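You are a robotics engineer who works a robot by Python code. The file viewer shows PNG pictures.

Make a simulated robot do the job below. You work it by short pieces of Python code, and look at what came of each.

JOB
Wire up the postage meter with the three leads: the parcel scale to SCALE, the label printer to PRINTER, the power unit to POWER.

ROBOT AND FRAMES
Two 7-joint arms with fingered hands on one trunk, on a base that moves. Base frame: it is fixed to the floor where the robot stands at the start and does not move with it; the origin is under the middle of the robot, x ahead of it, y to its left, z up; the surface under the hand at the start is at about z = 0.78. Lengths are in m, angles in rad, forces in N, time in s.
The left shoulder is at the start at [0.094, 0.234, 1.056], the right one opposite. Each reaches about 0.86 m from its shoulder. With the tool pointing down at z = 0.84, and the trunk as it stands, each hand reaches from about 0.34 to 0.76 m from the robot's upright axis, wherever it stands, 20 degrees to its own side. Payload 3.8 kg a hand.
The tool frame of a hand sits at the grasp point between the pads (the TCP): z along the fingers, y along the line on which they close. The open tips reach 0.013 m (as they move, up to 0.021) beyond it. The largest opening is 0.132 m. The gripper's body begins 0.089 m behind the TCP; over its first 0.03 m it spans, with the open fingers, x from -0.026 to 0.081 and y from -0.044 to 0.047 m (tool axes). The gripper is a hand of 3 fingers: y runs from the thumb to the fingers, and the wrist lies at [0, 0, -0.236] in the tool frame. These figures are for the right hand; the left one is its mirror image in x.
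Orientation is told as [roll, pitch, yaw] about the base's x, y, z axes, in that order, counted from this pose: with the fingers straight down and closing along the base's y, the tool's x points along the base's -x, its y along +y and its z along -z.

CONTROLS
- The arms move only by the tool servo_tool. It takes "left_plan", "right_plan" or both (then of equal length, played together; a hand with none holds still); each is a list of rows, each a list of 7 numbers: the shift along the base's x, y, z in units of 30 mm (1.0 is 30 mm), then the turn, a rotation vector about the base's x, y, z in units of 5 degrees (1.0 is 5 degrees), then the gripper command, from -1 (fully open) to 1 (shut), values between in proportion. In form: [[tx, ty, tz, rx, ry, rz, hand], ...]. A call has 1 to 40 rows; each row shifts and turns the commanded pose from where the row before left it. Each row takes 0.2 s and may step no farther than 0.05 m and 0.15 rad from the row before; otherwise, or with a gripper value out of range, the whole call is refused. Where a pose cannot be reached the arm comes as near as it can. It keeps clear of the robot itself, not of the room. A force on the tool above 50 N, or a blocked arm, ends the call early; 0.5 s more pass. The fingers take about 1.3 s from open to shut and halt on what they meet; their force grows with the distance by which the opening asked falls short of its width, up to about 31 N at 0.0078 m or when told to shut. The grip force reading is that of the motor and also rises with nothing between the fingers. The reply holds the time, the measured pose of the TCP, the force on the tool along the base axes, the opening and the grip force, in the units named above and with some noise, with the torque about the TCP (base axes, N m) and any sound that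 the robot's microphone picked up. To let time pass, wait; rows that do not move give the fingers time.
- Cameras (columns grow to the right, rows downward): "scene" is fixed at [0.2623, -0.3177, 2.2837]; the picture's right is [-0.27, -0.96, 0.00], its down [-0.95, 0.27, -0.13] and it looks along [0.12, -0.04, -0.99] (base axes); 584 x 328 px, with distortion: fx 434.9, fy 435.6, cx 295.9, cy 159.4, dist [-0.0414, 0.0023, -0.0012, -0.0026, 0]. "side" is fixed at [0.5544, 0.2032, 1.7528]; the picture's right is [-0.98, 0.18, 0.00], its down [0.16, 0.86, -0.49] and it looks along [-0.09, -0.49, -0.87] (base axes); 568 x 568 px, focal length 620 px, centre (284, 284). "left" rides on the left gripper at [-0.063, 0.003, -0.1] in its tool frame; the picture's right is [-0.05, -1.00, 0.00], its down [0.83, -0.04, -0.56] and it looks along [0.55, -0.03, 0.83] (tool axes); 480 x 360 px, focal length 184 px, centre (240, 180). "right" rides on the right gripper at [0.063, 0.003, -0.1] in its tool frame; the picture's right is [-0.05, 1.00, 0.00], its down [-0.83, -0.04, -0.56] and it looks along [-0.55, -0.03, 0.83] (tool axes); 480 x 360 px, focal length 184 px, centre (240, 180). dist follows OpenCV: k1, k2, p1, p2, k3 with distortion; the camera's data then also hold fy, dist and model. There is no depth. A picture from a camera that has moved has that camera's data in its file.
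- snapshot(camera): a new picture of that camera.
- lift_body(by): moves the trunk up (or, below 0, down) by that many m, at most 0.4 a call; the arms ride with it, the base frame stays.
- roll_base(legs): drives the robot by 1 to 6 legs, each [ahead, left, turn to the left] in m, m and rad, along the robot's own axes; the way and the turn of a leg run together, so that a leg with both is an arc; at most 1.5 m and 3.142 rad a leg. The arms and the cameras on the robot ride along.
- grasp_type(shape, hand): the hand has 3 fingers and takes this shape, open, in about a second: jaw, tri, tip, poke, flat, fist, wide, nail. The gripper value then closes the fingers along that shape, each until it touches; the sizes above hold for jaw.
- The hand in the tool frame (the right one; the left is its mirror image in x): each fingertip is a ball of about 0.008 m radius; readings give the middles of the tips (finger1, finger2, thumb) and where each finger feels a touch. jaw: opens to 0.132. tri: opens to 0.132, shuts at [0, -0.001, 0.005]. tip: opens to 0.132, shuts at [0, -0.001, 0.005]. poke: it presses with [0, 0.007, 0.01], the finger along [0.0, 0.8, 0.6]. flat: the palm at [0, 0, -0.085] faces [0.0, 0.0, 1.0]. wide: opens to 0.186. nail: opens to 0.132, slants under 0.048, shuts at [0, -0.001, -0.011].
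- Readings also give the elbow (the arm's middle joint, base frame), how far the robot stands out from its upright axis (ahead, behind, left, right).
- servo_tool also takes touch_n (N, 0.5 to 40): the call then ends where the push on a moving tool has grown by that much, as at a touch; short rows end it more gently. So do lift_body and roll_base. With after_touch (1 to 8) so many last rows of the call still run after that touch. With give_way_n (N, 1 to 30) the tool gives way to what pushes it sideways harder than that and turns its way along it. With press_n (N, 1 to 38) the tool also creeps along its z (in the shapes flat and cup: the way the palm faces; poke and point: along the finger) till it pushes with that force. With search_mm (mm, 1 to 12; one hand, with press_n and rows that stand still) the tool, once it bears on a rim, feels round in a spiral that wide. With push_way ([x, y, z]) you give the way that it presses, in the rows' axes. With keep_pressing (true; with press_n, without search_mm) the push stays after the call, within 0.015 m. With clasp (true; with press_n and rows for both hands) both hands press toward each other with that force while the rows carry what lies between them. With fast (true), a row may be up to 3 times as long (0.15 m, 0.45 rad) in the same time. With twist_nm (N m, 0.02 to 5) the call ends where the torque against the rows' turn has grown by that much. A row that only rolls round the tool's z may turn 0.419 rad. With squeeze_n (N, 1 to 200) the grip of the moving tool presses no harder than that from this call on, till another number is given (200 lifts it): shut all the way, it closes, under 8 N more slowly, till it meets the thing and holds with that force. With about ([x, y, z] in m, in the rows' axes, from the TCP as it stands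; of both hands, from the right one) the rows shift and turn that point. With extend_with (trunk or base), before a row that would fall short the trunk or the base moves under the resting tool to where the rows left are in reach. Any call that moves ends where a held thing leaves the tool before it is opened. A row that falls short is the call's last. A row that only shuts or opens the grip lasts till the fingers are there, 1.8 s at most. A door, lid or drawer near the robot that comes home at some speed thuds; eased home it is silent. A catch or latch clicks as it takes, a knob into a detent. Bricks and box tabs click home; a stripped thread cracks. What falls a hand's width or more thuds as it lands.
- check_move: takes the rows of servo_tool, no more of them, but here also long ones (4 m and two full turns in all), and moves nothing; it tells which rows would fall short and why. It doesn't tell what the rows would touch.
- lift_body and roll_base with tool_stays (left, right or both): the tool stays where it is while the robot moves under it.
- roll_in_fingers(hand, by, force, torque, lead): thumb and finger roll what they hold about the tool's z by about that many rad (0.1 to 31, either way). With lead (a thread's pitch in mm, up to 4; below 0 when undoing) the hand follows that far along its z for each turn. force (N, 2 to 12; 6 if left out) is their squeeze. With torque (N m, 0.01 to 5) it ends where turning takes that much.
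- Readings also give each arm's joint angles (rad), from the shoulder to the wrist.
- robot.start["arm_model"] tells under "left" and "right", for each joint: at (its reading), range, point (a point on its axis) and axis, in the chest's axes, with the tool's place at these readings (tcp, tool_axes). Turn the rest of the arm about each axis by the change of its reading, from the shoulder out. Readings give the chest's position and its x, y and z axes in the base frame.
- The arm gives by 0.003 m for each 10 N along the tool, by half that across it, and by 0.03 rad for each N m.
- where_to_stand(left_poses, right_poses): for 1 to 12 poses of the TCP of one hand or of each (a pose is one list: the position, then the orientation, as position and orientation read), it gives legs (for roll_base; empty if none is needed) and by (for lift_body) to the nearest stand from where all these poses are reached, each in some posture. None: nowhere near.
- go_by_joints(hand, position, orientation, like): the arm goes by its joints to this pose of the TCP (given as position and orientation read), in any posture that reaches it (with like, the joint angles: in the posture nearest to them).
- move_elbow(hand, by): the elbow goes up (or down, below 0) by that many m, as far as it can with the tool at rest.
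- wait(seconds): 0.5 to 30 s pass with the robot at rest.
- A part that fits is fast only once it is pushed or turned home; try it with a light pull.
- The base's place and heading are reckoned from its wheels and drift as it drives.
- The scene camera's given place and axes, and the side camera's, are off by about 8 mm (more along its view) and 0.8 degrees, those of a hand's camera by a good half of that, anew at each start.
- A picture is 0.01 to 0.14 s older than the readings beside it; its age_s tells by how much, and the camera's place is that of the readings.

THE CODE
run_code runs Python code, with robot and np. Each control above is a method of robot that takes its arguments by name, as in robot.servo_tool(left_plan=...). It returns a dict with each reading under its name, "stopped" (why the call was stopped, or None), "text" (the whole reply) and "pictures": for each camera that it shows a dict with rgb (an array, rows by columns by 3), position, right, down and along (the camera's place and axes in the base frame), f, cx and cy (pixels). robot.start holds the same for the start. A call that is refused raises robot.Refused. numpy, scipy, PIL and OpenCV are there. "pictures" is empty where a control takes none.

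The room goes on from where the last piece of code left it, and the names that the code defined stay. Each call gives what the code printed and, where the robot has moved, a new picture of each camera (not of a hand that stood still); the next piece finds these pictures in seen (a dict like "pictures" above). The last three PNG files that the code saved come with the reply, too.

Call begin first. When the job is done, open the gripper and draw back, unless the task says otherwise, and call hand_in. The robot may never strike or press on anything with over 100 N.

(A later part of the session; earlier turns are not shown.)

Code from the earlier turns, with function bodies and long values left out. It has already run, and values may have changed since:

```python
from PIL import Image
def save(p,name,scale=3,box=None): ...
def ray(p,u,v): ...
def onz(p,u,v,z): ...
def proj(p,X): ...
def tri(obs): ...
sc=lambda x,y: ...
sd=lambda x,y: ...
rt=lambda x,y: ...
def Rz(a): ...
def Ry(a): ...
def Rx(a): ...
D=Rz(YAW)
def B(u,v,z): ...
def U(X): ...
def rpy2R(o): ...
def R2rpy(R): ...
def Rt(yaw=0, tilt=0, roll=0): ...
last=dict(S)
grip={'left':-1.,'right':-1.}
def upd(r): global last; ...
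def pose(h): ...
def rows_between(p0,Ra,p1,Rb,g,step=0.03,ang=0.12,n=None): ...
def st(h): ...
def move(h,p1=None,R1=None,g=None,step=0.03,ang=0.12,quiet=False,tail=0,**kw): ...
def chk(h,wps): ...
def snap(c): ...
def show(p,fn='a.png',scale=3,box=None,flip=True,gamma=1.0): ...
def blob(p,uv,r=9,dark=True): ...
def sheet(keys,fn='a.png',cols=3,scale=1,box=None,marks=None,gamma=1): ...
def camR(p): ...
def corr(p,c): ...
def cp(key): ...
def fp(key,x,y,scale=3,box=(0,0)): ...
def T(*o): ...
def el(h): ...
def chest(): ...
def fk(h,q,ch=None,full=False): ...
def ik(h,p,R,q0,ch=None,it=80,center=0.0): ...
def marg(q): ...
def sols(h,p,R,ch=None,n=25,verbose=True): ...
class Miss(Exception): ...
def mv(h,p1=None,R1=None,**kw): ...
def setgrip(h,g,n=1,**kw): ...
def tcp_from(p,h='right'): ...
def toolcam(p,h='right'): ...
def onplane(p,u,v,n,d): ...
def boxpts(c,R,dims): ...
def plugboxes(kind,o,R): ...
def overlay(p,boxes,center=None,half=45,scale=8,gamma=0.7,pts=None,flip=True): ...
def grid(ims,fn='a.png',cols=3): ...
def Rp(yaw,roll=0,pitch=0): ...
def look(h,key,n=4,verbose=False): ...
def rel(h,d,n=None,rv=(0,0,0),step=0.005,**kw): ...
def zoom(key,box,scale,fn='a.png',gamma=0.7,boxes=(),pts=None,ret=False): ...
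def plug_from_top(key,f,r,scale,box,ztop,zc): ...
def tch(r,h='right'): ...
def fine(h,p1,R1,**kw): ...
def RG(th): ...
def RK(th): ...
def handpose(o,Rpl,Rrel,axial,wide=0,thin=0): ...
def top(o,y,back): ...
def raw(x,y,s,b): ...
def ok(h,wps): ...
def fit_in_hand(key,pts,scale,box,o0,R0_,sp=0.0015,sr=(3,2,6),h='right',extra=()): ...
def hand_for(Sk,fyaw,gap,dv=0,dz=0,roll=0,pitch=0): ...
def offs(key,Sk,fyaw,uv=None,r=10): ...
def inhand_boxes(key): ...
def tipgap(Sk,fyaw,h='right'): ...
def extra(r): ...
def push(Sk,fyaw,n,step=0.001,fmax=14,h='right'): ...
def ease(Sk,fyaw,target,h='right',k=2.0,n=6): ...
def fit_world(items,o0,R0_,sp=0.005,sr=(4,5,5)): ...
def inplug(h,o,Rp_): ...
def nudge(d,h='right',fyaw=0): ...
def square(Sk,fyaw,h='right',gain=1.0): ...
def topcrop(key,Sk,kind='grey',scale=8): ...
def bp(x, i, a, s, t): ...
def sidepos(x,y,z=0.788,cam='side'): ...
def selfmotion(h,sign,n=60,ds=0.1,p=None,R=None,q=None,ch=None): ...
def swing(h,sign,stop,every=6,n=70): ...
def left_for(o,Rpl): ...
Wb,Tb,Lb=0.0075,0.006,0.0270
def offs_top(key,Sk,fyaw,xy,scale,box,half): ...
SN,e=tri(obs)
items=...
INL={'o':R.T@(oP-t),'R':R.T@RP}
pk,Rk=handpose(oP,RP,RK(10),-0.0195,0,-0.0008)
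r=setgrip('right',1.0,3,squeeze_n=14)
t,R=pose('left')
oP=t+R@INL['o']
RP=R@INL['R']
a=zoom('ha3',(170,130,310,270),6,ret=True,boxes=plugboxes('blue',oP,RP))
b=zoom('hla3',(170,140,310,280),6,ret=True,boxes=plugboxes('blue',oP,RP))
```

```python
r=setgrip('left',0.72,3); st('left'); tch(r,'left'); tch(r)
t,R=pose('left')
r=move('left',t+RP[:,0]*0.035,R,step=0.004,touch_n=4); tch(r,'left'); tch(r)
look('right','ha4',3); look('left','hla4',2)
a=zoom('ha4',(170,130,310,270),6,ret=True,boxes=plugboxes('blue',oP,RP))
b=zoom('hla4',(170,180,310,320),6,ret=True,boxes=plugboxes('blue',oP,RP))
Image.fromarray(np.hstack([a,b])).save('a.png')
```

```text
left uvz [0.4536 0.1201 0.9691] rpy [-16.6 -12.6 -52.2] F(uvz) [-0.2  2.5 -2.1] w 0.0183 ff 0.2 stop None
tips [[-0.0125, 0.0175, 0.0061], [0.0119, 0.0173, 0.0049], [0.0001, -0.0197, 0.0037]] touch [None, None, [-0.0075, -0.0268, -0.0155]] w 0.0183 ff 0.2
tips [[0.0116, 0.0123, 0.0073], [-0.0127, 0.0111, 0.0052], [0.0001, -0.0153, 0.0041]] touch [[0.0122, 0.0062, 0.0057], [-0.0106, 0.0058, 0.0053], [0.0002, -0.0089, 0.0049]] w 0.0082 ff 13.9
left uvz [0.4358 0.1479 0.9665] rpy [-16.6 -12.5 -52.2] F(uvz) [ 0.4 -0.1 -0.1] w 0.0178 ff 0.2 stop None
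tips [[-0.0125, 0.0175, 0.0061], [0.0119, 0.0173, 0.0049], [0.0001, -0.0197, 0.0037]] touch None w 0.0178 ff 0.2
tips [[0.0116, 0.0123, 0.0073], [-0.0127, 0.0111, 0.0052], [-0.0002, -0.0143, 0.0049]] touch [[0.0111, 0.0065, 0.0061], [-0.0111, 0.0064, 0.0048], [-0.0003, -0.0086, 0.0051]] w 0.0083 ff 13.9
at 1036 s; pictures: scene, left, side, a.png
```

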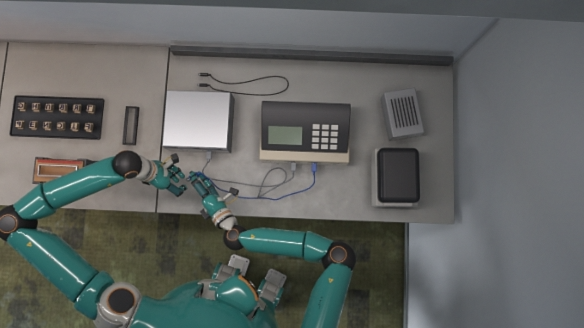

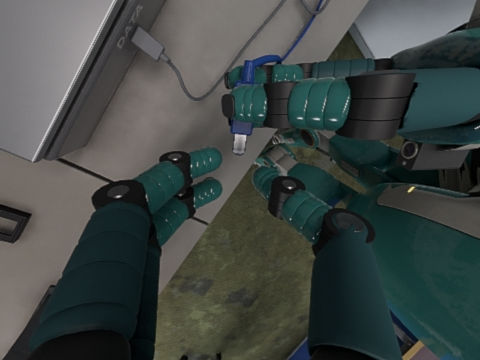

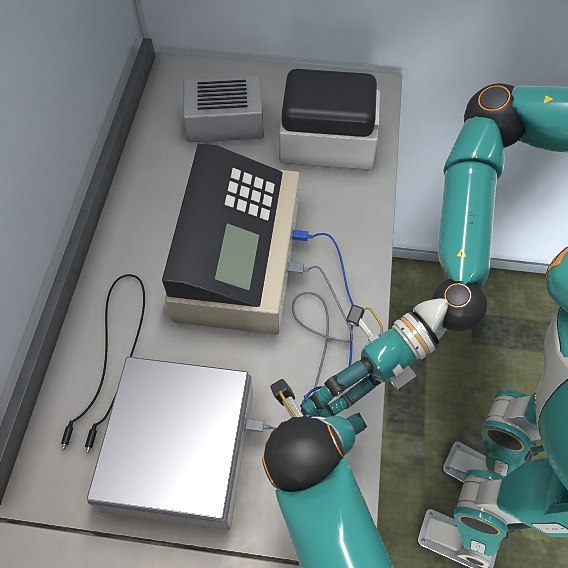

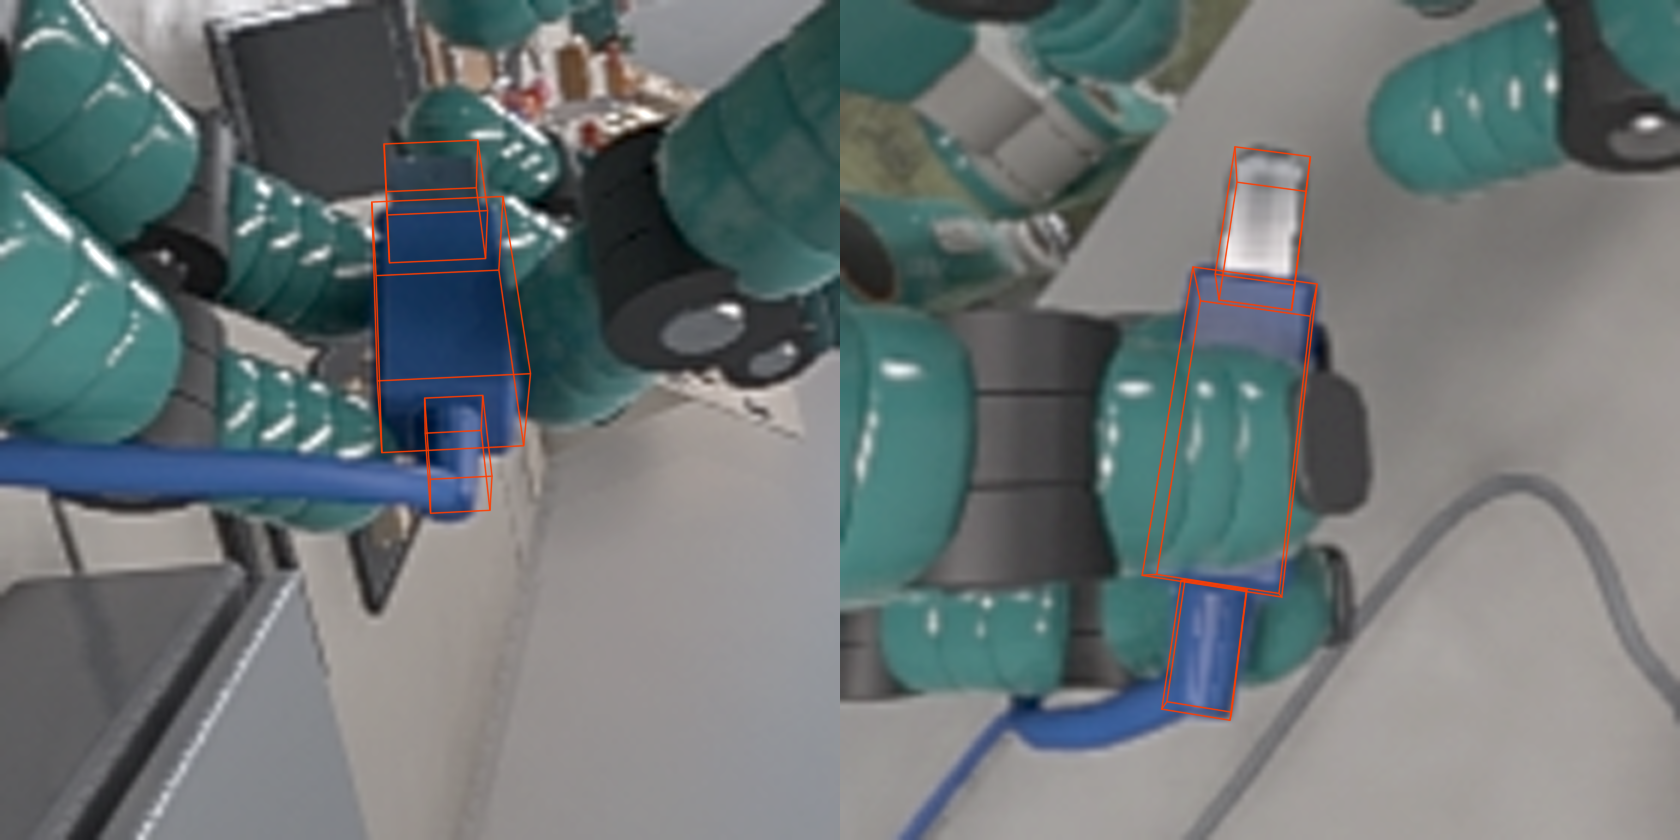

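```python
t,R=pose('right'); INH={'o':R.T@(oP-t),'R':R.T@RP,'kind':'blue'}; print(INH)
t,R=pose('left')
mv('left',t+RP[:,0]*0.03+[0,0,0.03],R,step=0.015)
mv('left',B(0.47,0.27,1.03),Rt(-70,0),step=0.03)
mv('right',B(0.41,0.06,0.98),Rt(92,10,-25),step=0.012,ang=0.08); tch(last)
wps=[(B(0.37,-0.08,1.02),Rt(60,3)),(B(0.36,-0.30,1.02),Rt(25,5)),(B(0.33,-0.48,0.97),Rt(8,10)),(B(0.33,-0.535,0.87),Rt(5,10))]
print(ok('right',wps))
for p_,R_ in wps[:3]: mv('right',p_,R_,step=0.015,ang=0.08)
tch(last); el('right')
```

```text
{'o': array([-0.0184, -0.0011,  0.0065]), 'R': array([[-0.9852, -0.0034,  0.1716],
       [ 0.0033, -1.    , -0.0008],
       [ 0.1716, -0.0002,  0.9852]]), 'kind': 'blue'}
left uvz [0.4208 0.1741 0.9919] rpy [-16.7 -12.5 -52.2] F(uvz) [ 0.2 -0.5 -0.4] w 0.0178 ff 0.1 stop None
left uvz [0.4709 0.2696 1.0298] rpy [  0.1   0.2 -69.9] F(uvz) [ 0.1 -1.1  0.9] w 0.0178 ff 0.0 stop None
right uvz [0.4105 0.0608 0.9815] rpy [-24.6 -10.3  92.1] F(uvz) [-0.9  0.5  0.1] w 0.0083 ff 14.5 stop None
tips [[0.0116, 0.0111, 0.005], [-0.0127, 0.0111, 0.0052], [-0.0002, -0.0143, 0.0049]] touch [[0.0108, 0.0056, 0.0062], [-0.011, 0.0063, 0.0051], [0.0, -0.0086, 0.0048]] w 0.0083 ff 14.5
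every row is in reach
right uvz [ 0.3675 -0.0796  1.0208] rpy [-0.2 -3.1 60.1] F(uvz) [ 0.3  0.8 -0.4] w 0.0083 ff 14.4 stop None
right uvz [ 0.363  -0.3     1.0186] rpy [ 0.2 -4.5 24.9] F(uvz) [1.  0.1 0.3] w 0.0086 ff 14.4 stop None
  OFF by 0.0033 0.01
right uvz [ 0.3303 -0.4807  0.9711] rpy [ -0.3 -10.5   8. ] F(uvz) [-0.1  0.6 -0.3] w 0.0087 ff 14.6 stop None
tips [[0.0119, 0.0115, 0.0043], [-0.0127, 0.0111, 0.0052], [-0.0002, -0.0143, 0.0049]] touch [[0.0107, 0.0058, 0.0051], [-0.0117, 0.0044, 0.0047], [0.0004, -0.0091, 0.005]] w 0.0087 ff 14.6
right elbow [-0.0058 -0.5553  1.1986] [1.108, 1.456, -0.876, 1.848, 1.578, -1.401, -1.372]
at 1051 s; pictures: scene, right, left, side
```

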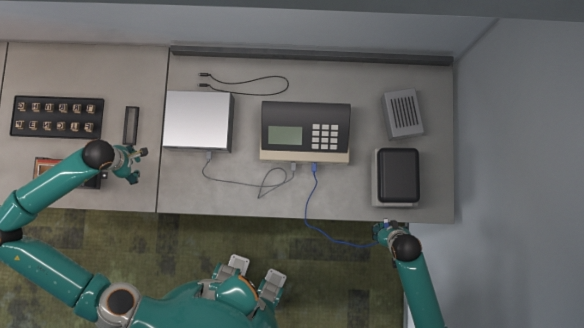

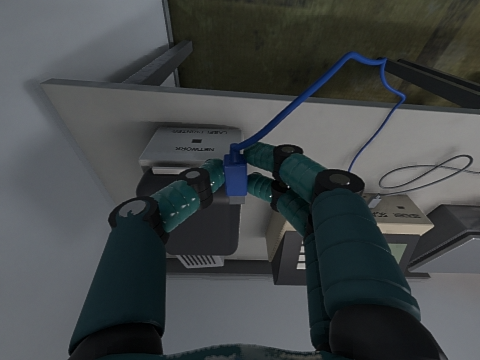

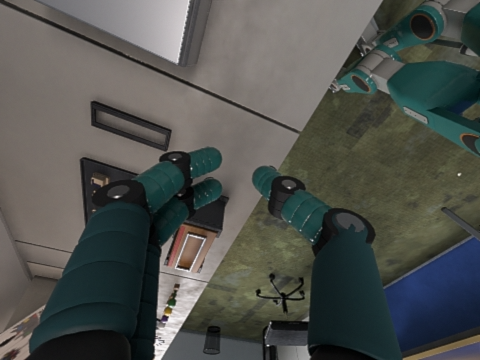

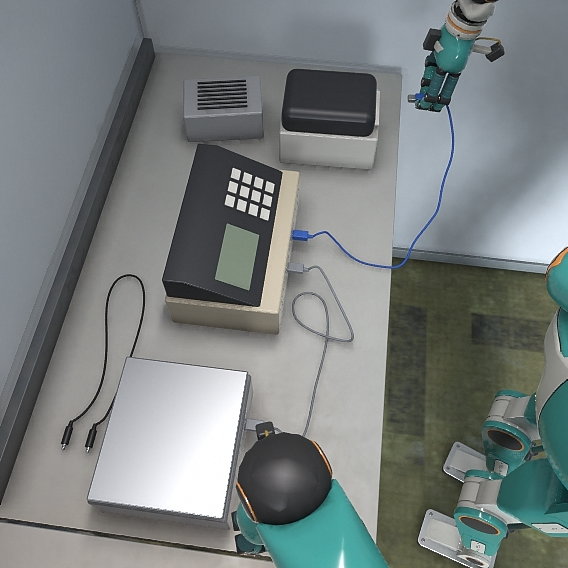

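```python
FN=3.3
p_,R_=hand_for(SN,FN,0.022); print(U(p_))
mv('right',p_+D@np.array([-0.015,0,0.07]),R_,step=0.015)
mv('right',p_,R_,step=0.008,touch_n=4); tch(last); el('right')
look('right','e0',4)
zoom('e0',(200,135,280,225),11,'a.png',boxes=inhand_boxes('e0'),pts=[SN])
for yaw,tilt in ((-70,45),(-70,60),(-60,50),(-80,50)):
    Rl=Rt(yaw,tilt)
    print(yaw,tilt,ok('left',[(B(0.50,-0.1,1.05),Rt(-70,20)),(B(0.50,-0.40,1.0),Rl),(B(0.50,-0.51,0.925),Rl)]))
```

```text
[ 0.3475 -0.5375  0.8249]
right uvz [ 0.3314 -0.538   0.8942] rpy [ 0.4 -9.7  3.2] F(uvz) [-0.2 -0.2  0.1] w 0.0087 ff 14.5 stop None
right uvz [ 0.348  -0.5378  0.8252] rpy [-0.2 -9.7  3.2] F(uvz) [ 0.2 -0.3 -0.6] w 0.0087 ff 13.7 stop None
tips [[0.0119, 0.0115, 0.0043], [-0.0127, 0.0111, 0.0052], [-0.0002, -0.0143, 0.0049]] touch [[0.0096, 0.0068, 0.0052], [-0.0109, 0.0047, 0.005], [0.0001, -0.0091, 0.0055]] w 0.0087 ff 13.7
right elbow [ 0.0169 -0.5459  1.1306] [0.949, 1.276, -0.995, 1.536, 1.424, -1.162, -1.491]
-70 45 left hand would fall short: row 17, 18 (row 17: the arm is stretched; short by 0.01 m and 0.0 rad; the last pose is in reach with the trunk moved by -0.1 m; with extend_with the robot looks for a place from which the rows are in reach)
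-70 60 left hand would fall short: row 18 (row 18: the arm is stretched; short by 0.021 m and 0.0 rad; the last pose is in reach with the trunk moved by -0.15 m; with extend_with the robot looks for a place from which the rows are in reach)
-60 50 left hand would fall short: row 18 (row 18: the arm is stretched; short by 0.037 m and 0.0 rad; the last pose is in reach with the trunk moved by -0.05 m; with extend_with the robot looks for a place from which the rows are in reach)
-80 50 left hand would fall short: row 17, 18 (row 17: the arm is stretched; short by 0.008 m and 0.0 rad; the last pose is in reach with the trunk moved by -0.1 m; with extend_with the robot looks for a place from which the rows are in reach)
at 1059 s; pictures: scene, right, side, a.png
```

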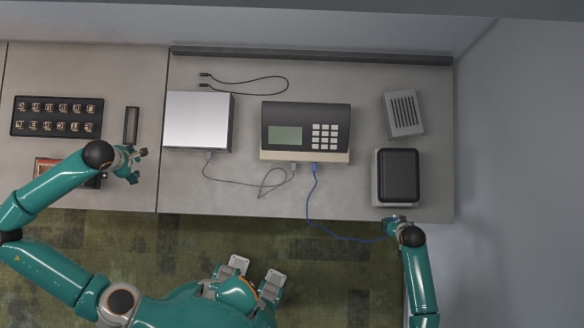

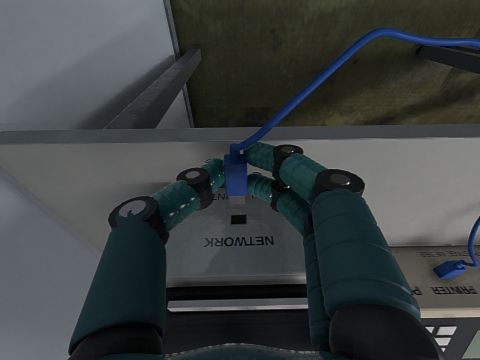

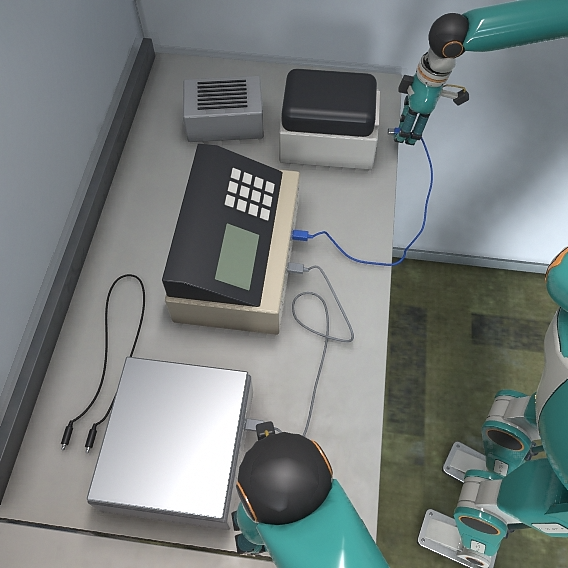

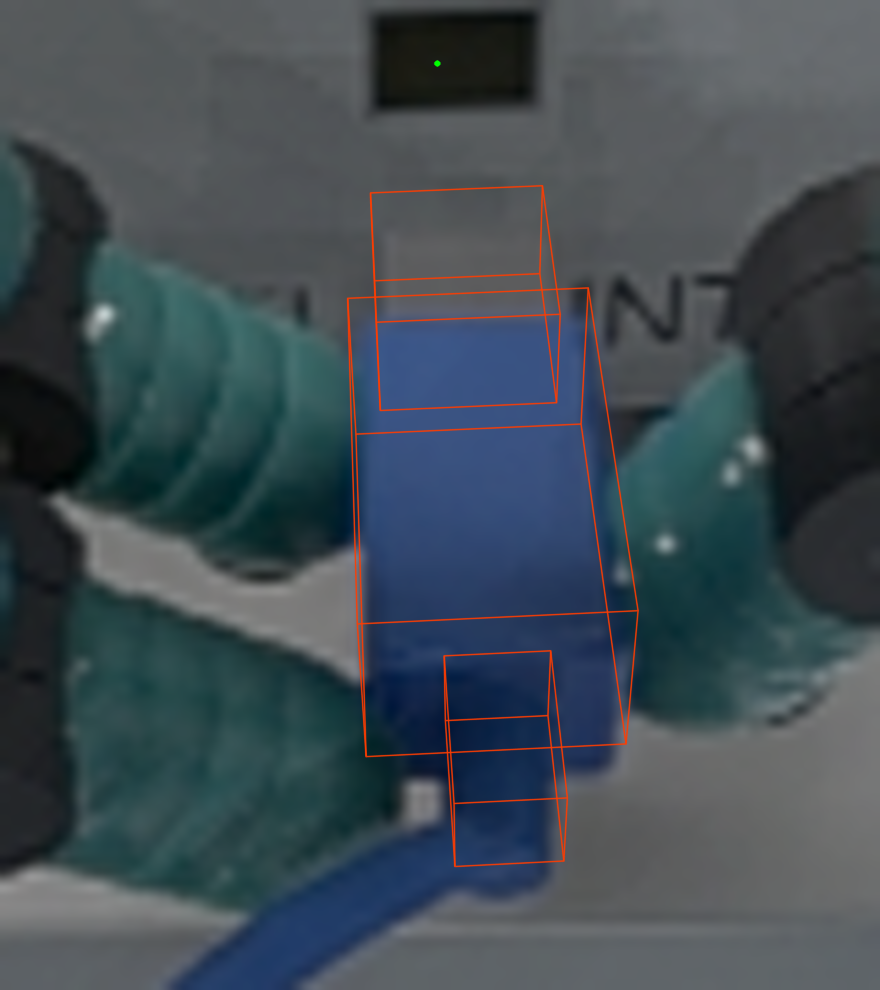

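```python
pts=[((0,-Wb,-Tb),(362,324)),((0,Wb,-Tb),(586,318)),((-Lb,-Wb,-Tb),(368,655)),((-Lb,Wb,-Tb),(625,645)),((-Lb,Wb,Tb),(614,770)),((-Lb-0.010,0,0),(500,858))]
o,R=fit_in_hand('e0',pts,11,(200,135),INH['o'],INH['R']); INH.update(o=o,R=R); print(INH)
d=offs('e0',SN,FN,uv=raw(455,60,11,(200,135)))
Sn=SN+Rp(FN)@np.array([0,-0.0006,0])
p_,R_=hand_for(Sn,FN,0.005)
mv('right',p_,R_,step=0.004,ang=0.03); tch(last)
look('right','e1',4)
zoom('e1',(200,135,280,225),11,'a.png',boxes=inhand_boxes('e1'),pts=[Sn])
```

```text
do [ 0.0003 -0.0003  0.0023] dr [0.8 1.3 1. ] res [ 0.3  0.  -0.3 -0.1  0.5  0.2 -0.3 -0.1 -0.   0.2 -0.2 -0.2]
{'o': array([-0.0181, -0.0014,  0.0088]), 'R': array([[-0.9886,  0.0166,  0.1499],
       [-0.0147, -0.9998,  0.0135],
       [ 0.1501,  0.0111,  0.9886]]), 'kind': 'blue'}
socket seen [ 0.4022 -0.5369  0.8219] socket-tip (gap,left,up) mm [21.7 -0.5  1.6] plug rpy [ 0.7 -1.2 -1. ]
right uvz [ 0.3644 -0.5351  0.8271] rpy [-0.6 -9.   3.7] F(uvz) [-0.3 -0.3 -0.1] w 0.0087 ff 14.2 stop None
tips [[0.0119, 0.0115, 0.0043], [-0.0127, 0.0111, 0.0052], [-0.0002, -0.0143, 0.0049]] touch [[0.0098, 0.006, 0.0046], [-0.0109, 0.0046, 0.0053], [-0.0006, -0.0095, 0.0045]] w 0.0087 ff 14.2
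at 1062 s; pictures: scene, right, side, a.png
```

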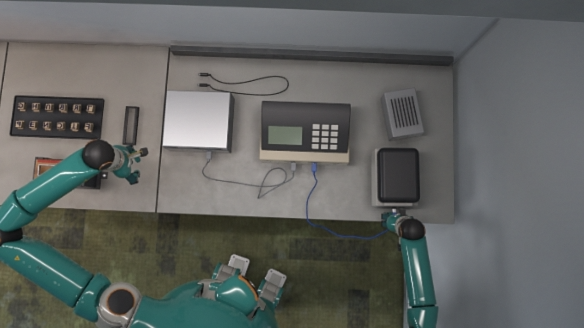

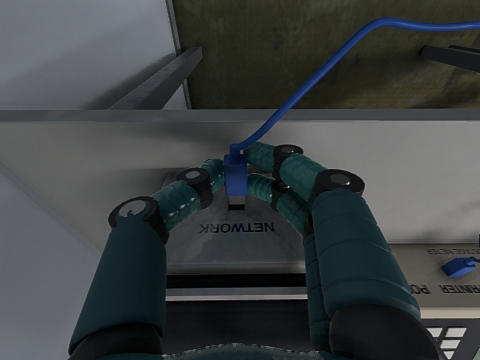

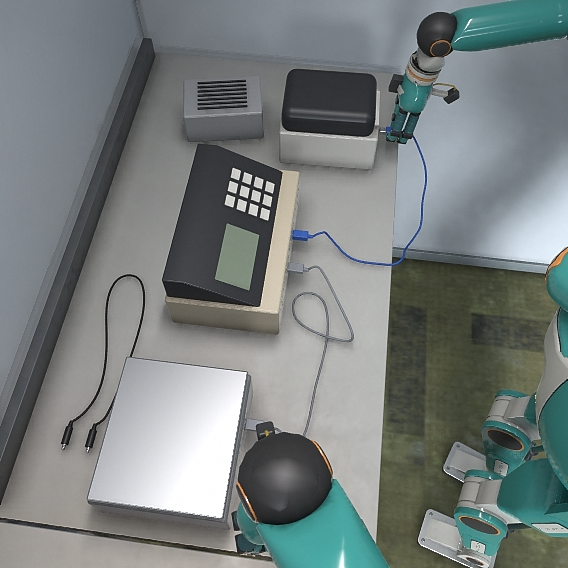

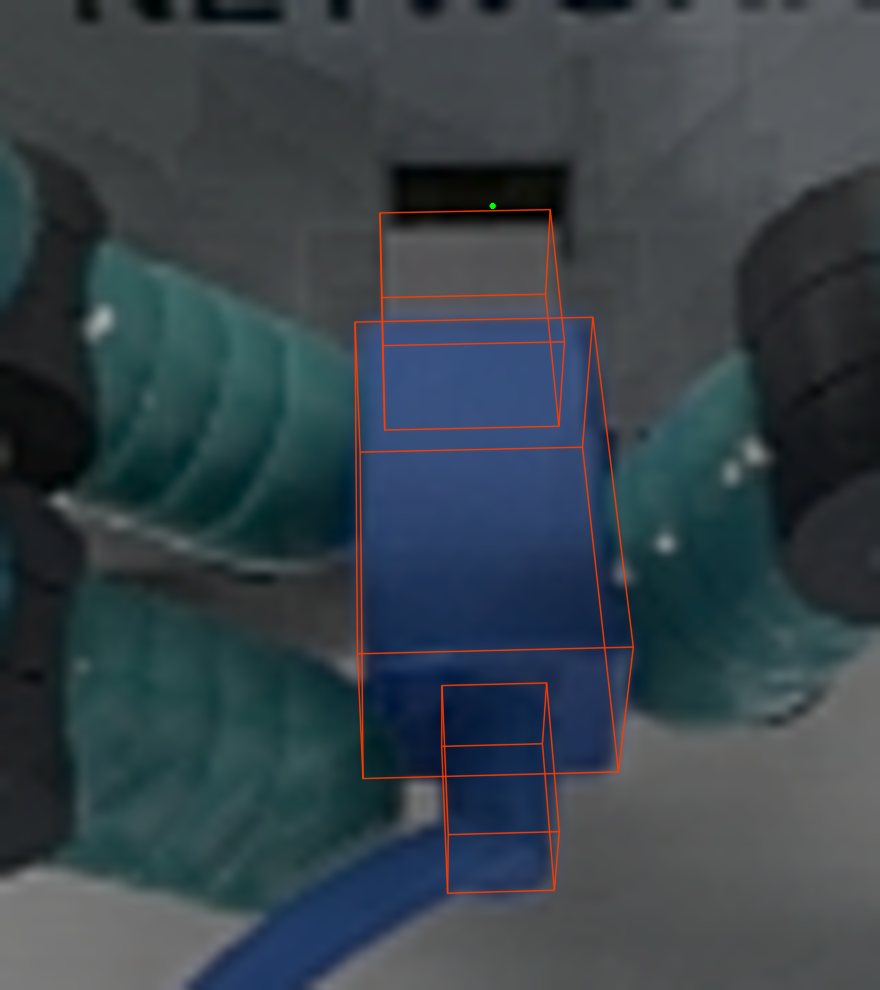

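```python
d,X=offs_top('e1',Sn,FN,(481,162),11,(200,135),0.0045)
nudge([0,d[1]*1000,d[2]*1000-0.7],fyaw=FN); tipgap(Sn,FN)
r=push(Sn,FN,3,step=0.002,fmax=4)
r=push(Sn,FN,8,step=0.001,fmax=8)
tch(r)
look('right','e2',2)
zoom('e2',(200,135,280,225),11,'a.png',boxes=inhand_boxes('e2'),pts=[Sn])
```

```text
socket [ 0.4021 -0.5352  0.8212] socket-tip (gap,left,up) mm [ 5.  -1.4 -0.1]
  tip in socket frame mm (depth,left,up) [-4.3 -0.8  0.2] F [ 0.3  0.  -0.6] T [-0.02 -0.01  0.  ]
  tip in socket frame mm (depth,left,up) [-3.2 -1.   0.1] F [-0.3 -0.  -0.4] T [ 0.03 -0.01 -0.01]
  tip in socket frame mm (depth,left,up) [-1.3 -1.7 -0.9] F [-0.1 -0.1  0.3] T [ 0.04  0.02 -0.03]
  tip in socket frame mm (depth,left,up) [ 0.8 -1.5  0.1] F [ 0.1 -0.2 -0.1] T [-0.01  0.01 -0.02]
  tip in socket frame mm (depth,left,up) [ 0.3 -0.8 -1. ] F [-0.5  0.  -0.2] T [-0.01  0.01  0.  ]
  tip in socket frame mm (depth,left,up) [ 0.8 -0.7 -1.1] F [-1.2 -0.3 -0.1] T [ 0.04  0.01 -0.02]
  tip in socket frame mm (depth,left,up) [ 1.7 -1.7 -1.3] F [-2.3  0.2  0.1] T [0.02 0.01 0.  ]
  tip in socket frame mm (depth,left,up) [ 1.9 -1.6 -1.9] F [-4.8  0.2  0.2] T [0.01 0.01 0.  ]
  tip in socket frame mm (depth,left,up) [ 2.2 -1.9 -2.6] F [-6.2  0.5  0.3] T [ 0.01  0.03 -0.03]
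  tip in socket frame mm (depth,left,up) [ 2.3 -2.1 -3. ] F [-8.2  1.3  0.7] T [-0.01 -0.01 -0.02]
tips [[0.0123, 0.0121, 0.0065], [-0.0127, 0.0111, 0.0052], [-0.0003, -0.0155, 0.0044]] touch [[0.0112, 0.0073, 0.0066], [-0.0112, 0.0059, 0.0049], [0.0003, -0.0092, 0.0052]] w 0.0083 ff 14.9
at 1072 s; pictures: scene, right, side, a.png
```

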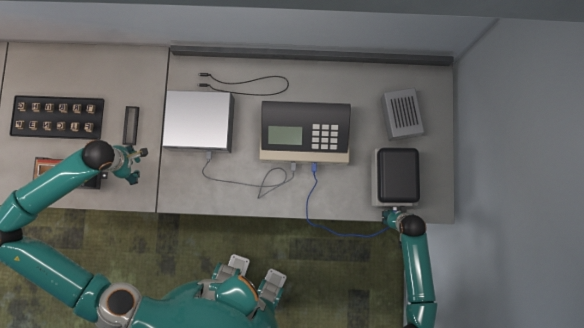

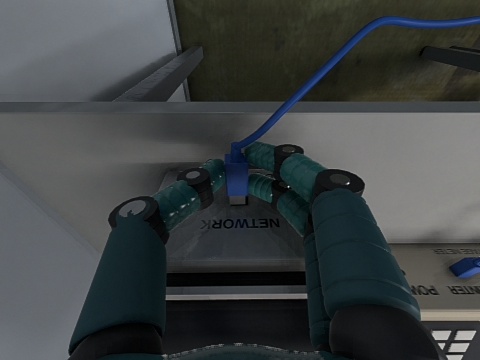

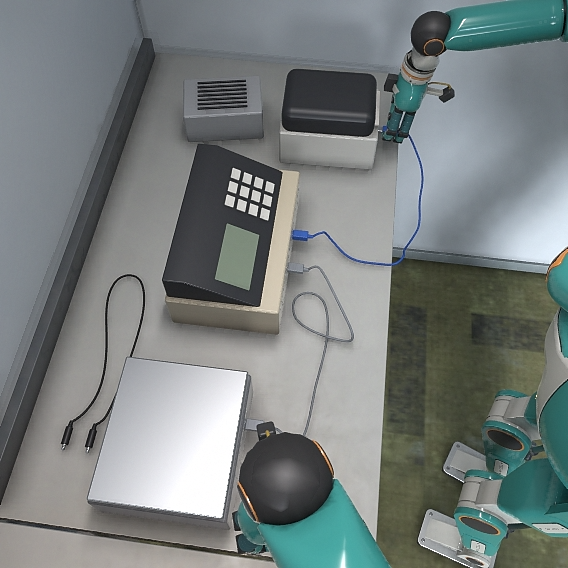

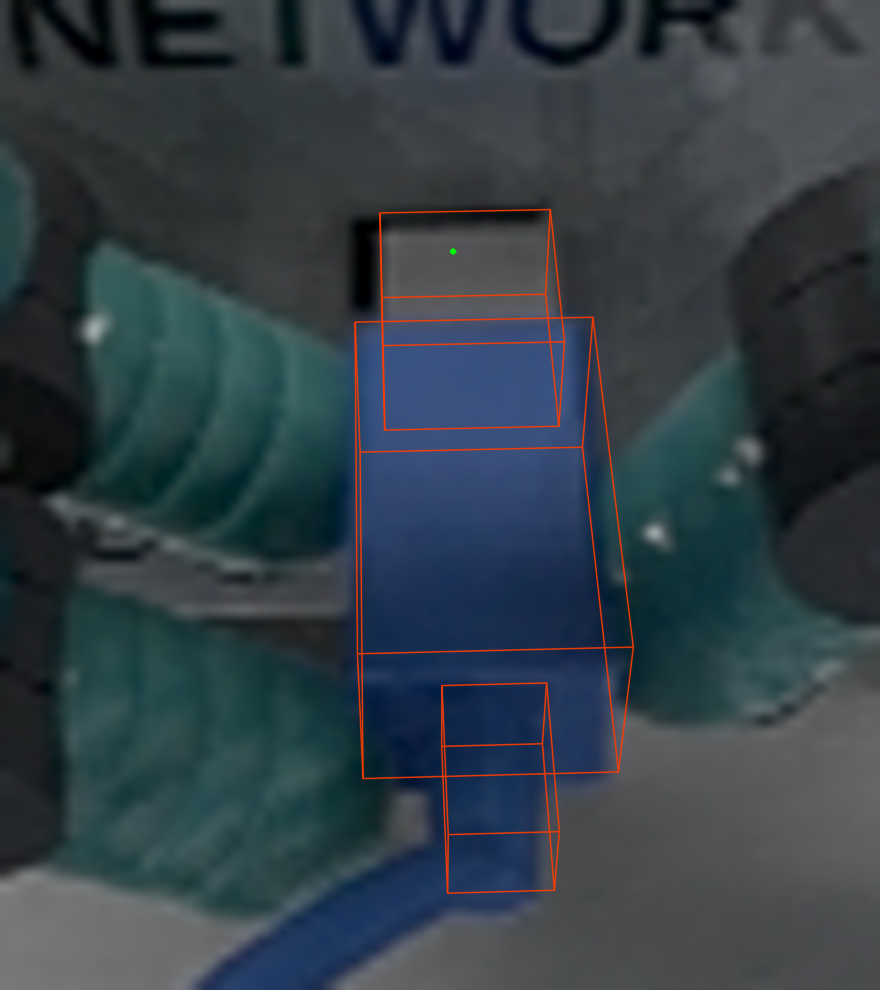

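```python
nudge([-6,0,0],fyaw=FN); tipgap(Sn,FN)
nudge([0,1.3,0.8],fyaw=FN); tipgap(Sn,FN)
look('right','e3',3); tipgap(Sn,FN)
zoom('e3',(200,135,280,225),11,'a.png',boxes=inhand_boxes('e3'),pts=[Sn])
```

```text
tip in socket frame mm (depth,left,up) [ 0.8 -0.9 -0.7] F [ 0.2 -0.  -0.2] T [ 0.   -0.01  0.01]
  tip in socket frame mm (depth,left,up) [ 0.5 -0.7 -0.9] F [ 0.1 -0.1  0. ] T [0.01 0.01 0.02]
  tip in socket frame mm (depth,left,up) [ 0.2  0.4 -0.1] F [ 0.  -0.1  0.1] T [-0.01 -0.03  0.04]
at 1075 s; pictures: scene, side, a.png
```

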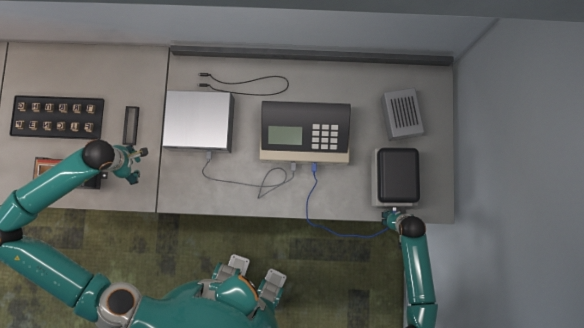

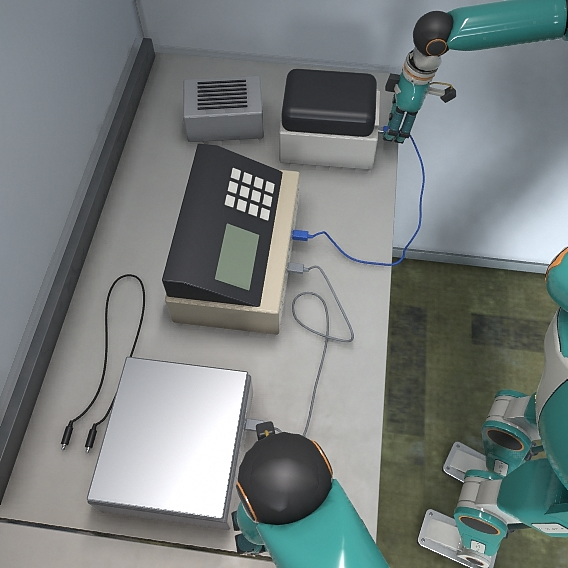

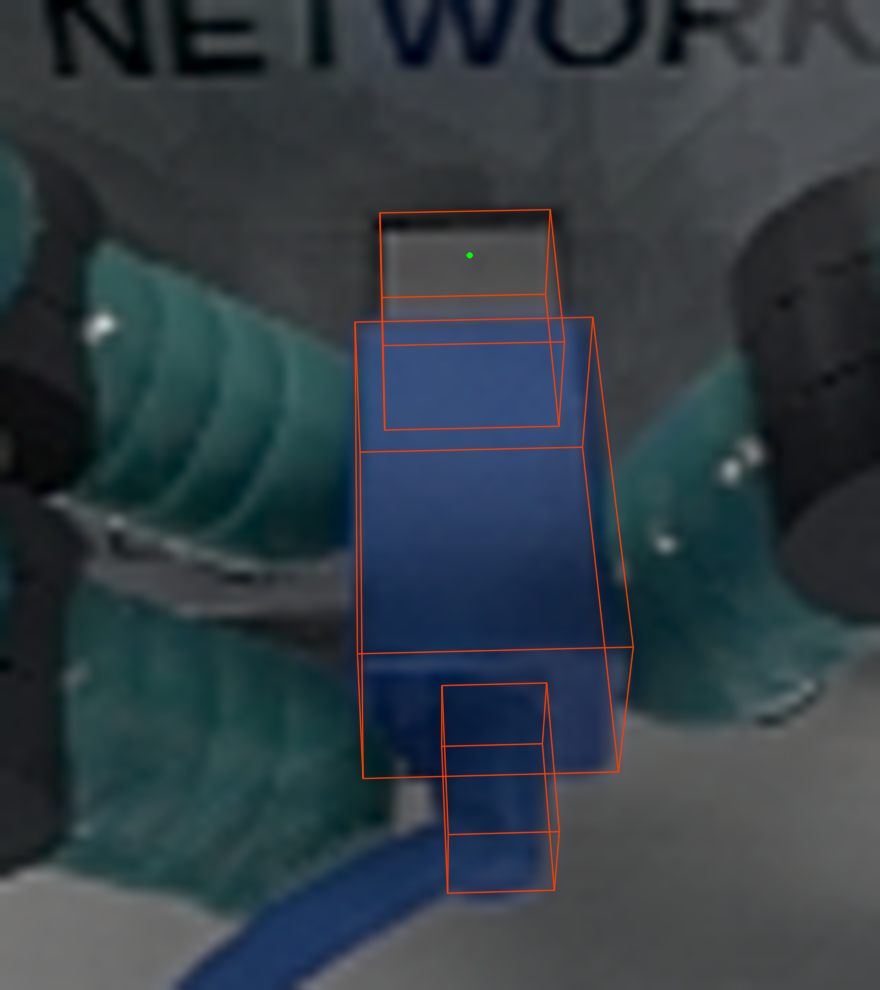

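```python
r=push(Sn,FN,10,step=0.001,fmax=7)
tch(r)
look('right','e4',2)
zoom('e4',(200,135,280,225),11,'a.png',boxes=inhand_boxes('e4'),pts=[Sn])
```

```text
tip in socket frame mm (depth,left,up) [ 1.5  1.  -0.5] F [ 0.1 -0.  -0.5] T [ 0.01 -0.02 -0.01]
  tip in socket frame mm (depth,left,up) [ 2.4  0.4 -0.2] F [-0.1 -0.  -0.2] T [ 0.01  0.03 -0.02]
  tip in socket frame mm (depth,left,up) [ 2.9 -0.1 -0. ] F [-0.1 -0.   0.1] T [-0.01  0.01 -0.02]
  tip in socket frame mm (depth,left,up) [ 3.5 -0.4  0.4] F [-0.8 -0.4 -1.3] T [0.01 0.05 0.02]
  tip in socket frame mm (depth,left,up) [ 4.7 -0.  -0.5] F [-2.6 -0.6 -1.1] T [ 0.    0.07 -0.01]
  tip in socket frame mm (depth,left,up) [ 5.   1.  -0.3] F [-3.7 -0.5 -0.5] T [ 0.02  0.05 -0.06]
  tip in socket frame mm (depth,left,up) [ 5.6  0.9 -0.6] F [-4.  -0.4  0.3] T [ 0.01 -0.01 -0.01]
  tip in socket frame mm (depth,left,up) [ 7.7 -1.  -0.5] F [-2.6 -0.5  0. ] T [ 0.01  0.   -0.04]
  tip in socket frame mm (depth,left,up) [ 8.3  0.8 -1.5] F [-3.8 -0.1 -0.1] T [ 0.02  0.01 -0.01]
  tip in socket frame mm (depth,left,up) [ 8.5  0.8 -1.2] F [-4.2 -0.8 -0.4] T [-0.    0.01 -0.04]
tips [[0.0125, 0.0114, 0.005], [-0.0124, 0.0096, 0.0047], [0.0, -0.015, 0.0051]] touch [[0.0113, 0.0062, 0.0044], [-0.0111, 0.005, 0.0049], [0.0005, -0.0098, 0.0057]] w 0.0084 ff 13.7
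at 1085 s; pictures: scene, right, side, a.png
```

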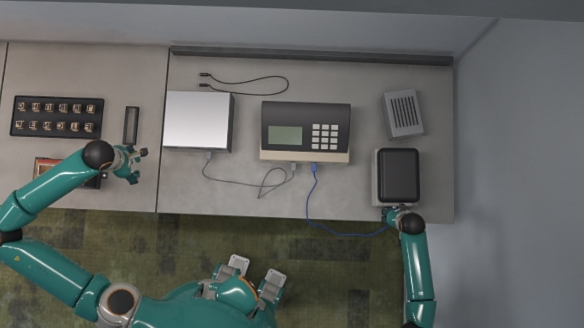

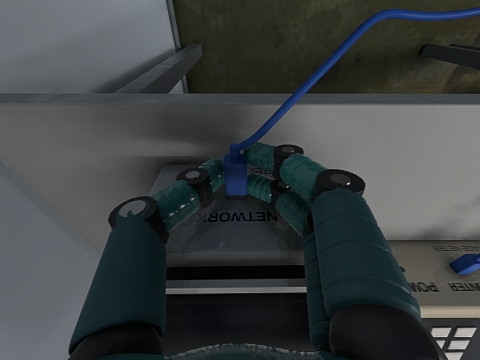

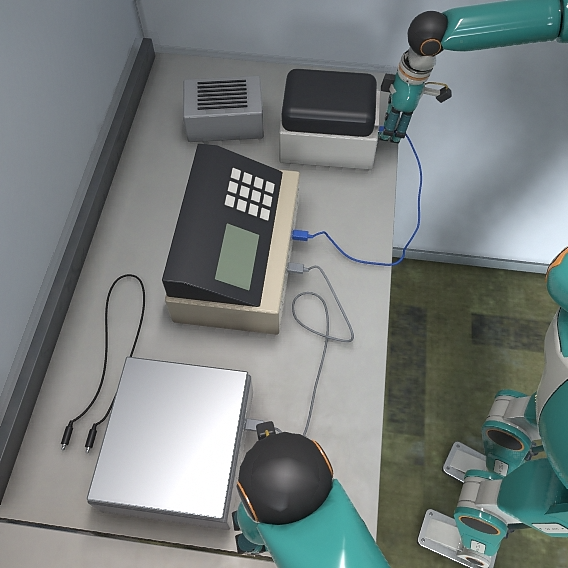

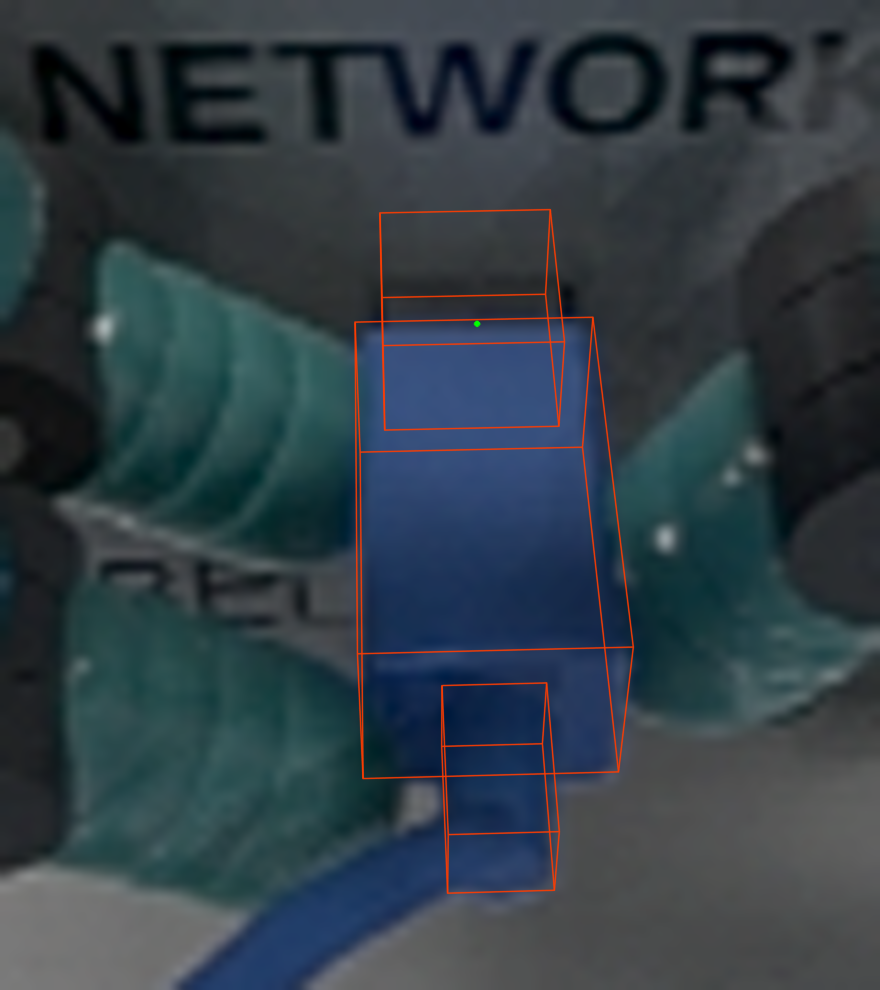

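```python
for i in range(8):
    r=push(Sn,FN,1,step=0.001,fmax=14); print('     ',r.get('right_touch'))
    if 'heard' in r or -(Rp(FN).T@np.array(last['right_ft_force']))[0]>13.5: break
look('right','e5',2)
zoom('e5',(200,135,280,225),11,'a.png',boxes=inhand_boxes('e5'),pts=[Sn])
```

```text
tip in socket frame mm (depth,left,up) [ 9.2  1.3 -1.7] F [-5.4 -0.1  0.4] T [-0.01 -0.    0.01]
      [[0.0112, 0.0064, 0.0051], [-0.0111, 0.005, 0.0049], [-0.0005, -0.0082, 0.0044]]
  tip in socket frame mm (depth,left,up) [ 9.6  1.1 -1.9] F [-6.3  0.1 -0.1] T [0.01 0.04 0.03]
      [[0.0108, 0.0056, 0.0051], [-0.0113, 0.0058, 0.005], [0.0001, -0.0084, 0.0046]]
  tip in socket frame mm (depth,left,up) [ 9.7  1.1 -1.6] F [-6.5  0.4  0.3] T [-0.05  0.04 -0.03]
      [[0.0112, 0.0061, 0.0052], [-0.011, 0.0067, 0.0057], [0.0001, -0.0098, 0.0047]]
  tip in socket frame mm (depth,left,up) [10.   0.5 -1.4] F [-8.3  0.8 -0.4] T [0.03 0.03 0.02]
      [[0.0116, 0.0062, 0.0053], [-0.0105, 0.0063, 0.005], [0.0004, -0.0095, 0.0051]]
  tip in socket frame mm (depth,left,up) [10.2 -0.2 -1.9] F [-9.6  1.3 -0.5] T [0.03 0.04 0.05]
      [[0.0108, 0.0053, 0.0061], [-0.011, 0.0069, 0.0044], [-0.0004, -0.0095, 0.0048]]
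  tip in socket frame mm (depth,left,up) [10.6 -0.5 -2.1] F [-10.1   1.3  -0.2] T [-0.01  0.03  0.07]
      [[0.0119, 0.0059, 0.0047], [-0.0107, 0.0053, 0.0052], [0.0002, -0.0087, 0.0051]]
  tip in socket frame mm (depth,left,up) [13.9 -1.2 -1.3] F [-8.6  0.3 -0.6] T [ 0.05  0.02 -0.04]
      [[0.0109, 0.0061, 0.0052], [-0.0127, 0.0064, 0.0043], [0.0003, -0.0096, 0.0051]]
  tip in socket frame mm (depth,left,up) [14.  -1.6 -1. ] F [-9.2  0.6 -1.1] T [ 0.01  0.02 -0.02]
  >> ['heard: snap']
      [[0.0118, 0.0058, 0.0051], [-0.0118, 0.0066, 0.0051], [-0.0005, -0.0088, 0.0057]]
at 1094 s; pictures: scene, right, side, a.png
```

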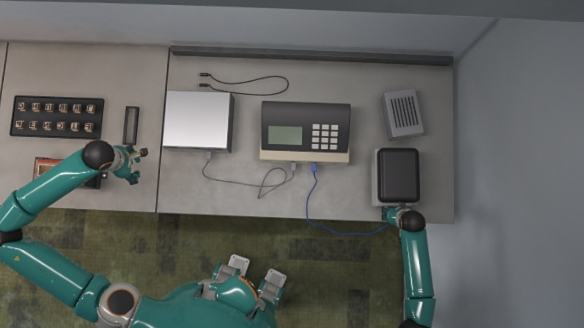

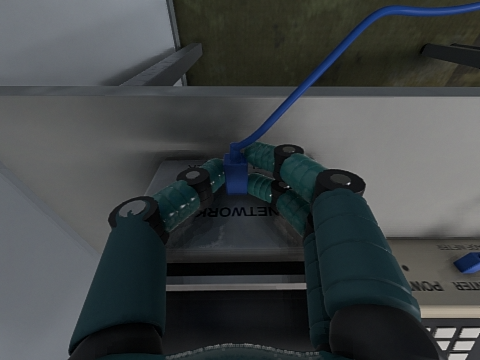

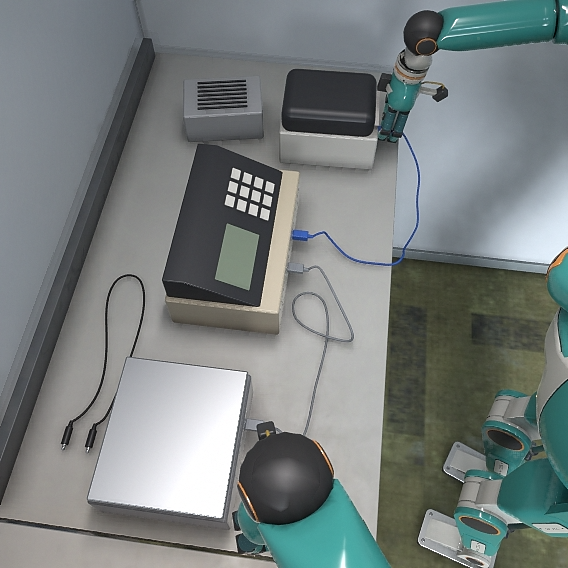

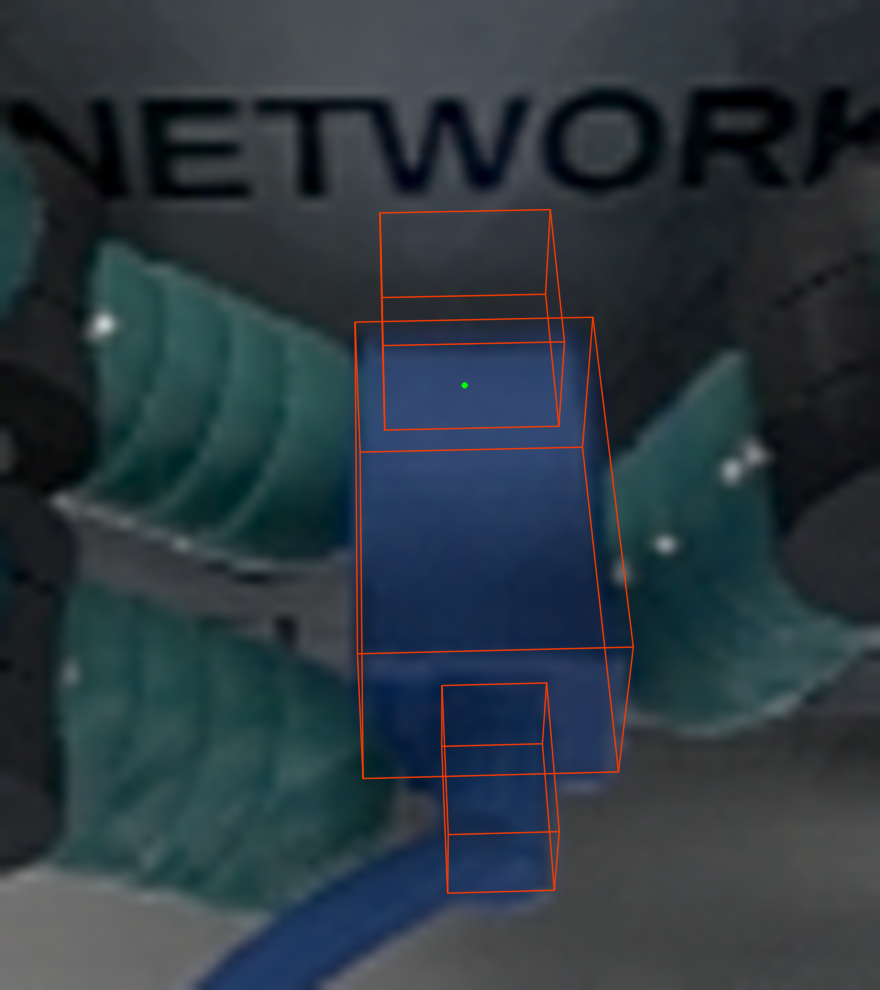

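```python
r=push(Sn,FN,3,step=0.001,fmax=11.5); print(r.get('right_touch'))
ease(Sn,FN,0)
ease(Sn,FN,2.0)
ease(Sn,FN,0)
r=setgrip('right',0.55,3); tch(r)
r=rel('right',[-0.008,0,0.03],step=0.004,touch_n=3); st('right')
r=rel('right',[-0.02,0,0.03],step=0.008,touch_n=3); st('right')
look('right','e6',3)
zoom('e6',(170,160,310,290),7,'a.png')
```

```text
tip in socket frame mm (depth,left,up) [14.5 -1.6 -1.4] F [-10.1   0.8  -0.3] T [0.   0.02 0.04]
  tip in socket frame mm (depth,left,up) [14.6 -0.5 -1.8] F [-10.9   0.9   0.3] T [-0.02  0.01  0.03]
  tip in socket frame mm (depth,left,up) [15.  -0.6 -2. ] F [-12.6   1.    0.6] T [0.04 0.   0.08]
[[0.0105, 0.0062, 0.0056], [-0.0143, 0.0079, 0.0062], [0.0003, -0.009, 0.0049]]
  tip in socket frame mm (depth,left,up) [14.6 -0.5 -1.6] F [-6.4  0.2 -1. ] T [0.01 0.03 0.01]
  tip in socket frame mm (depth,left,up) [14.4 -0.5 -1.4] F [-2.1  0.4 -2.5] T [ 0.01 -0.03  0.05]
  tip in socket frame mm (depth,left,up) [14.4 -0.5 -1.3] F [-1.9  0.3 -2.7] T [-0.01  0.02  0.04]
  tip in socket frame mm (depth,left,up) [15.4 -0.9 -1.1] F [ 1.2 -0.  -2.8] T [0. 0. 0.]
  tip in socket frame mm (depth,left,up) [15.3 -0.8 -1.1] F [ 2.3 -0.  -1.9] T [-0.01  0.04  0.04]
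  tip in socket frame mm (depth,left,up) [15.6 -0.6 -1. ] F [-1.  -1.5 -2. ] T [0.01 0.02 0.01]
  tip in socket frame mm (depth,left,up) [15.6 -0.7 -1. ] F [-1.  -0.7 -2.9] T [0.04 0.03 0.03]
  tip in socket frame mm (depth,left,up) [15.2 -0.4 -0.7] F [ 2.8 -2.  -3.2] T [-0.02  0.03  0.  ]
  tip in socket frame mm (depth,left,up) [15.2 -0.5 -0.7] F [ 2.6 -0.8 -3. ] T [ 0.06 -0.02 -0.01]
  tip in socket frame mm (depth,left,up) [15.3 -0.6 -0.9] F [ 0.5 -0.3 -2.7] T [-0.03  0.01  0.01]
tips [[0.0124, 0.0233, 0.006], [-0.0112, 0.0245, 0.0051], [0.0006, -0.024, 0.0032]] touch [None, [-0.0178, 0.0256, 0.006], None] w 0.0306 ff 0.0
right uvz [ 0.3754 -0.5357  0.8559] rpy [-0.6 -8.8  4.1] F(uvz) [-0.6 -0.9  0.3] w 0.0289 ff 0.1 stop None
right uvz [ 0.3561 -0.5378  0.8877] rpy [-0.7 -8.8  4.1] F(uvz) [ 0.4 -0.7 -0.3] w 0.0289 ff 0.1 stop None
at 1115 s; pictures: scene, right, side, a.png
```

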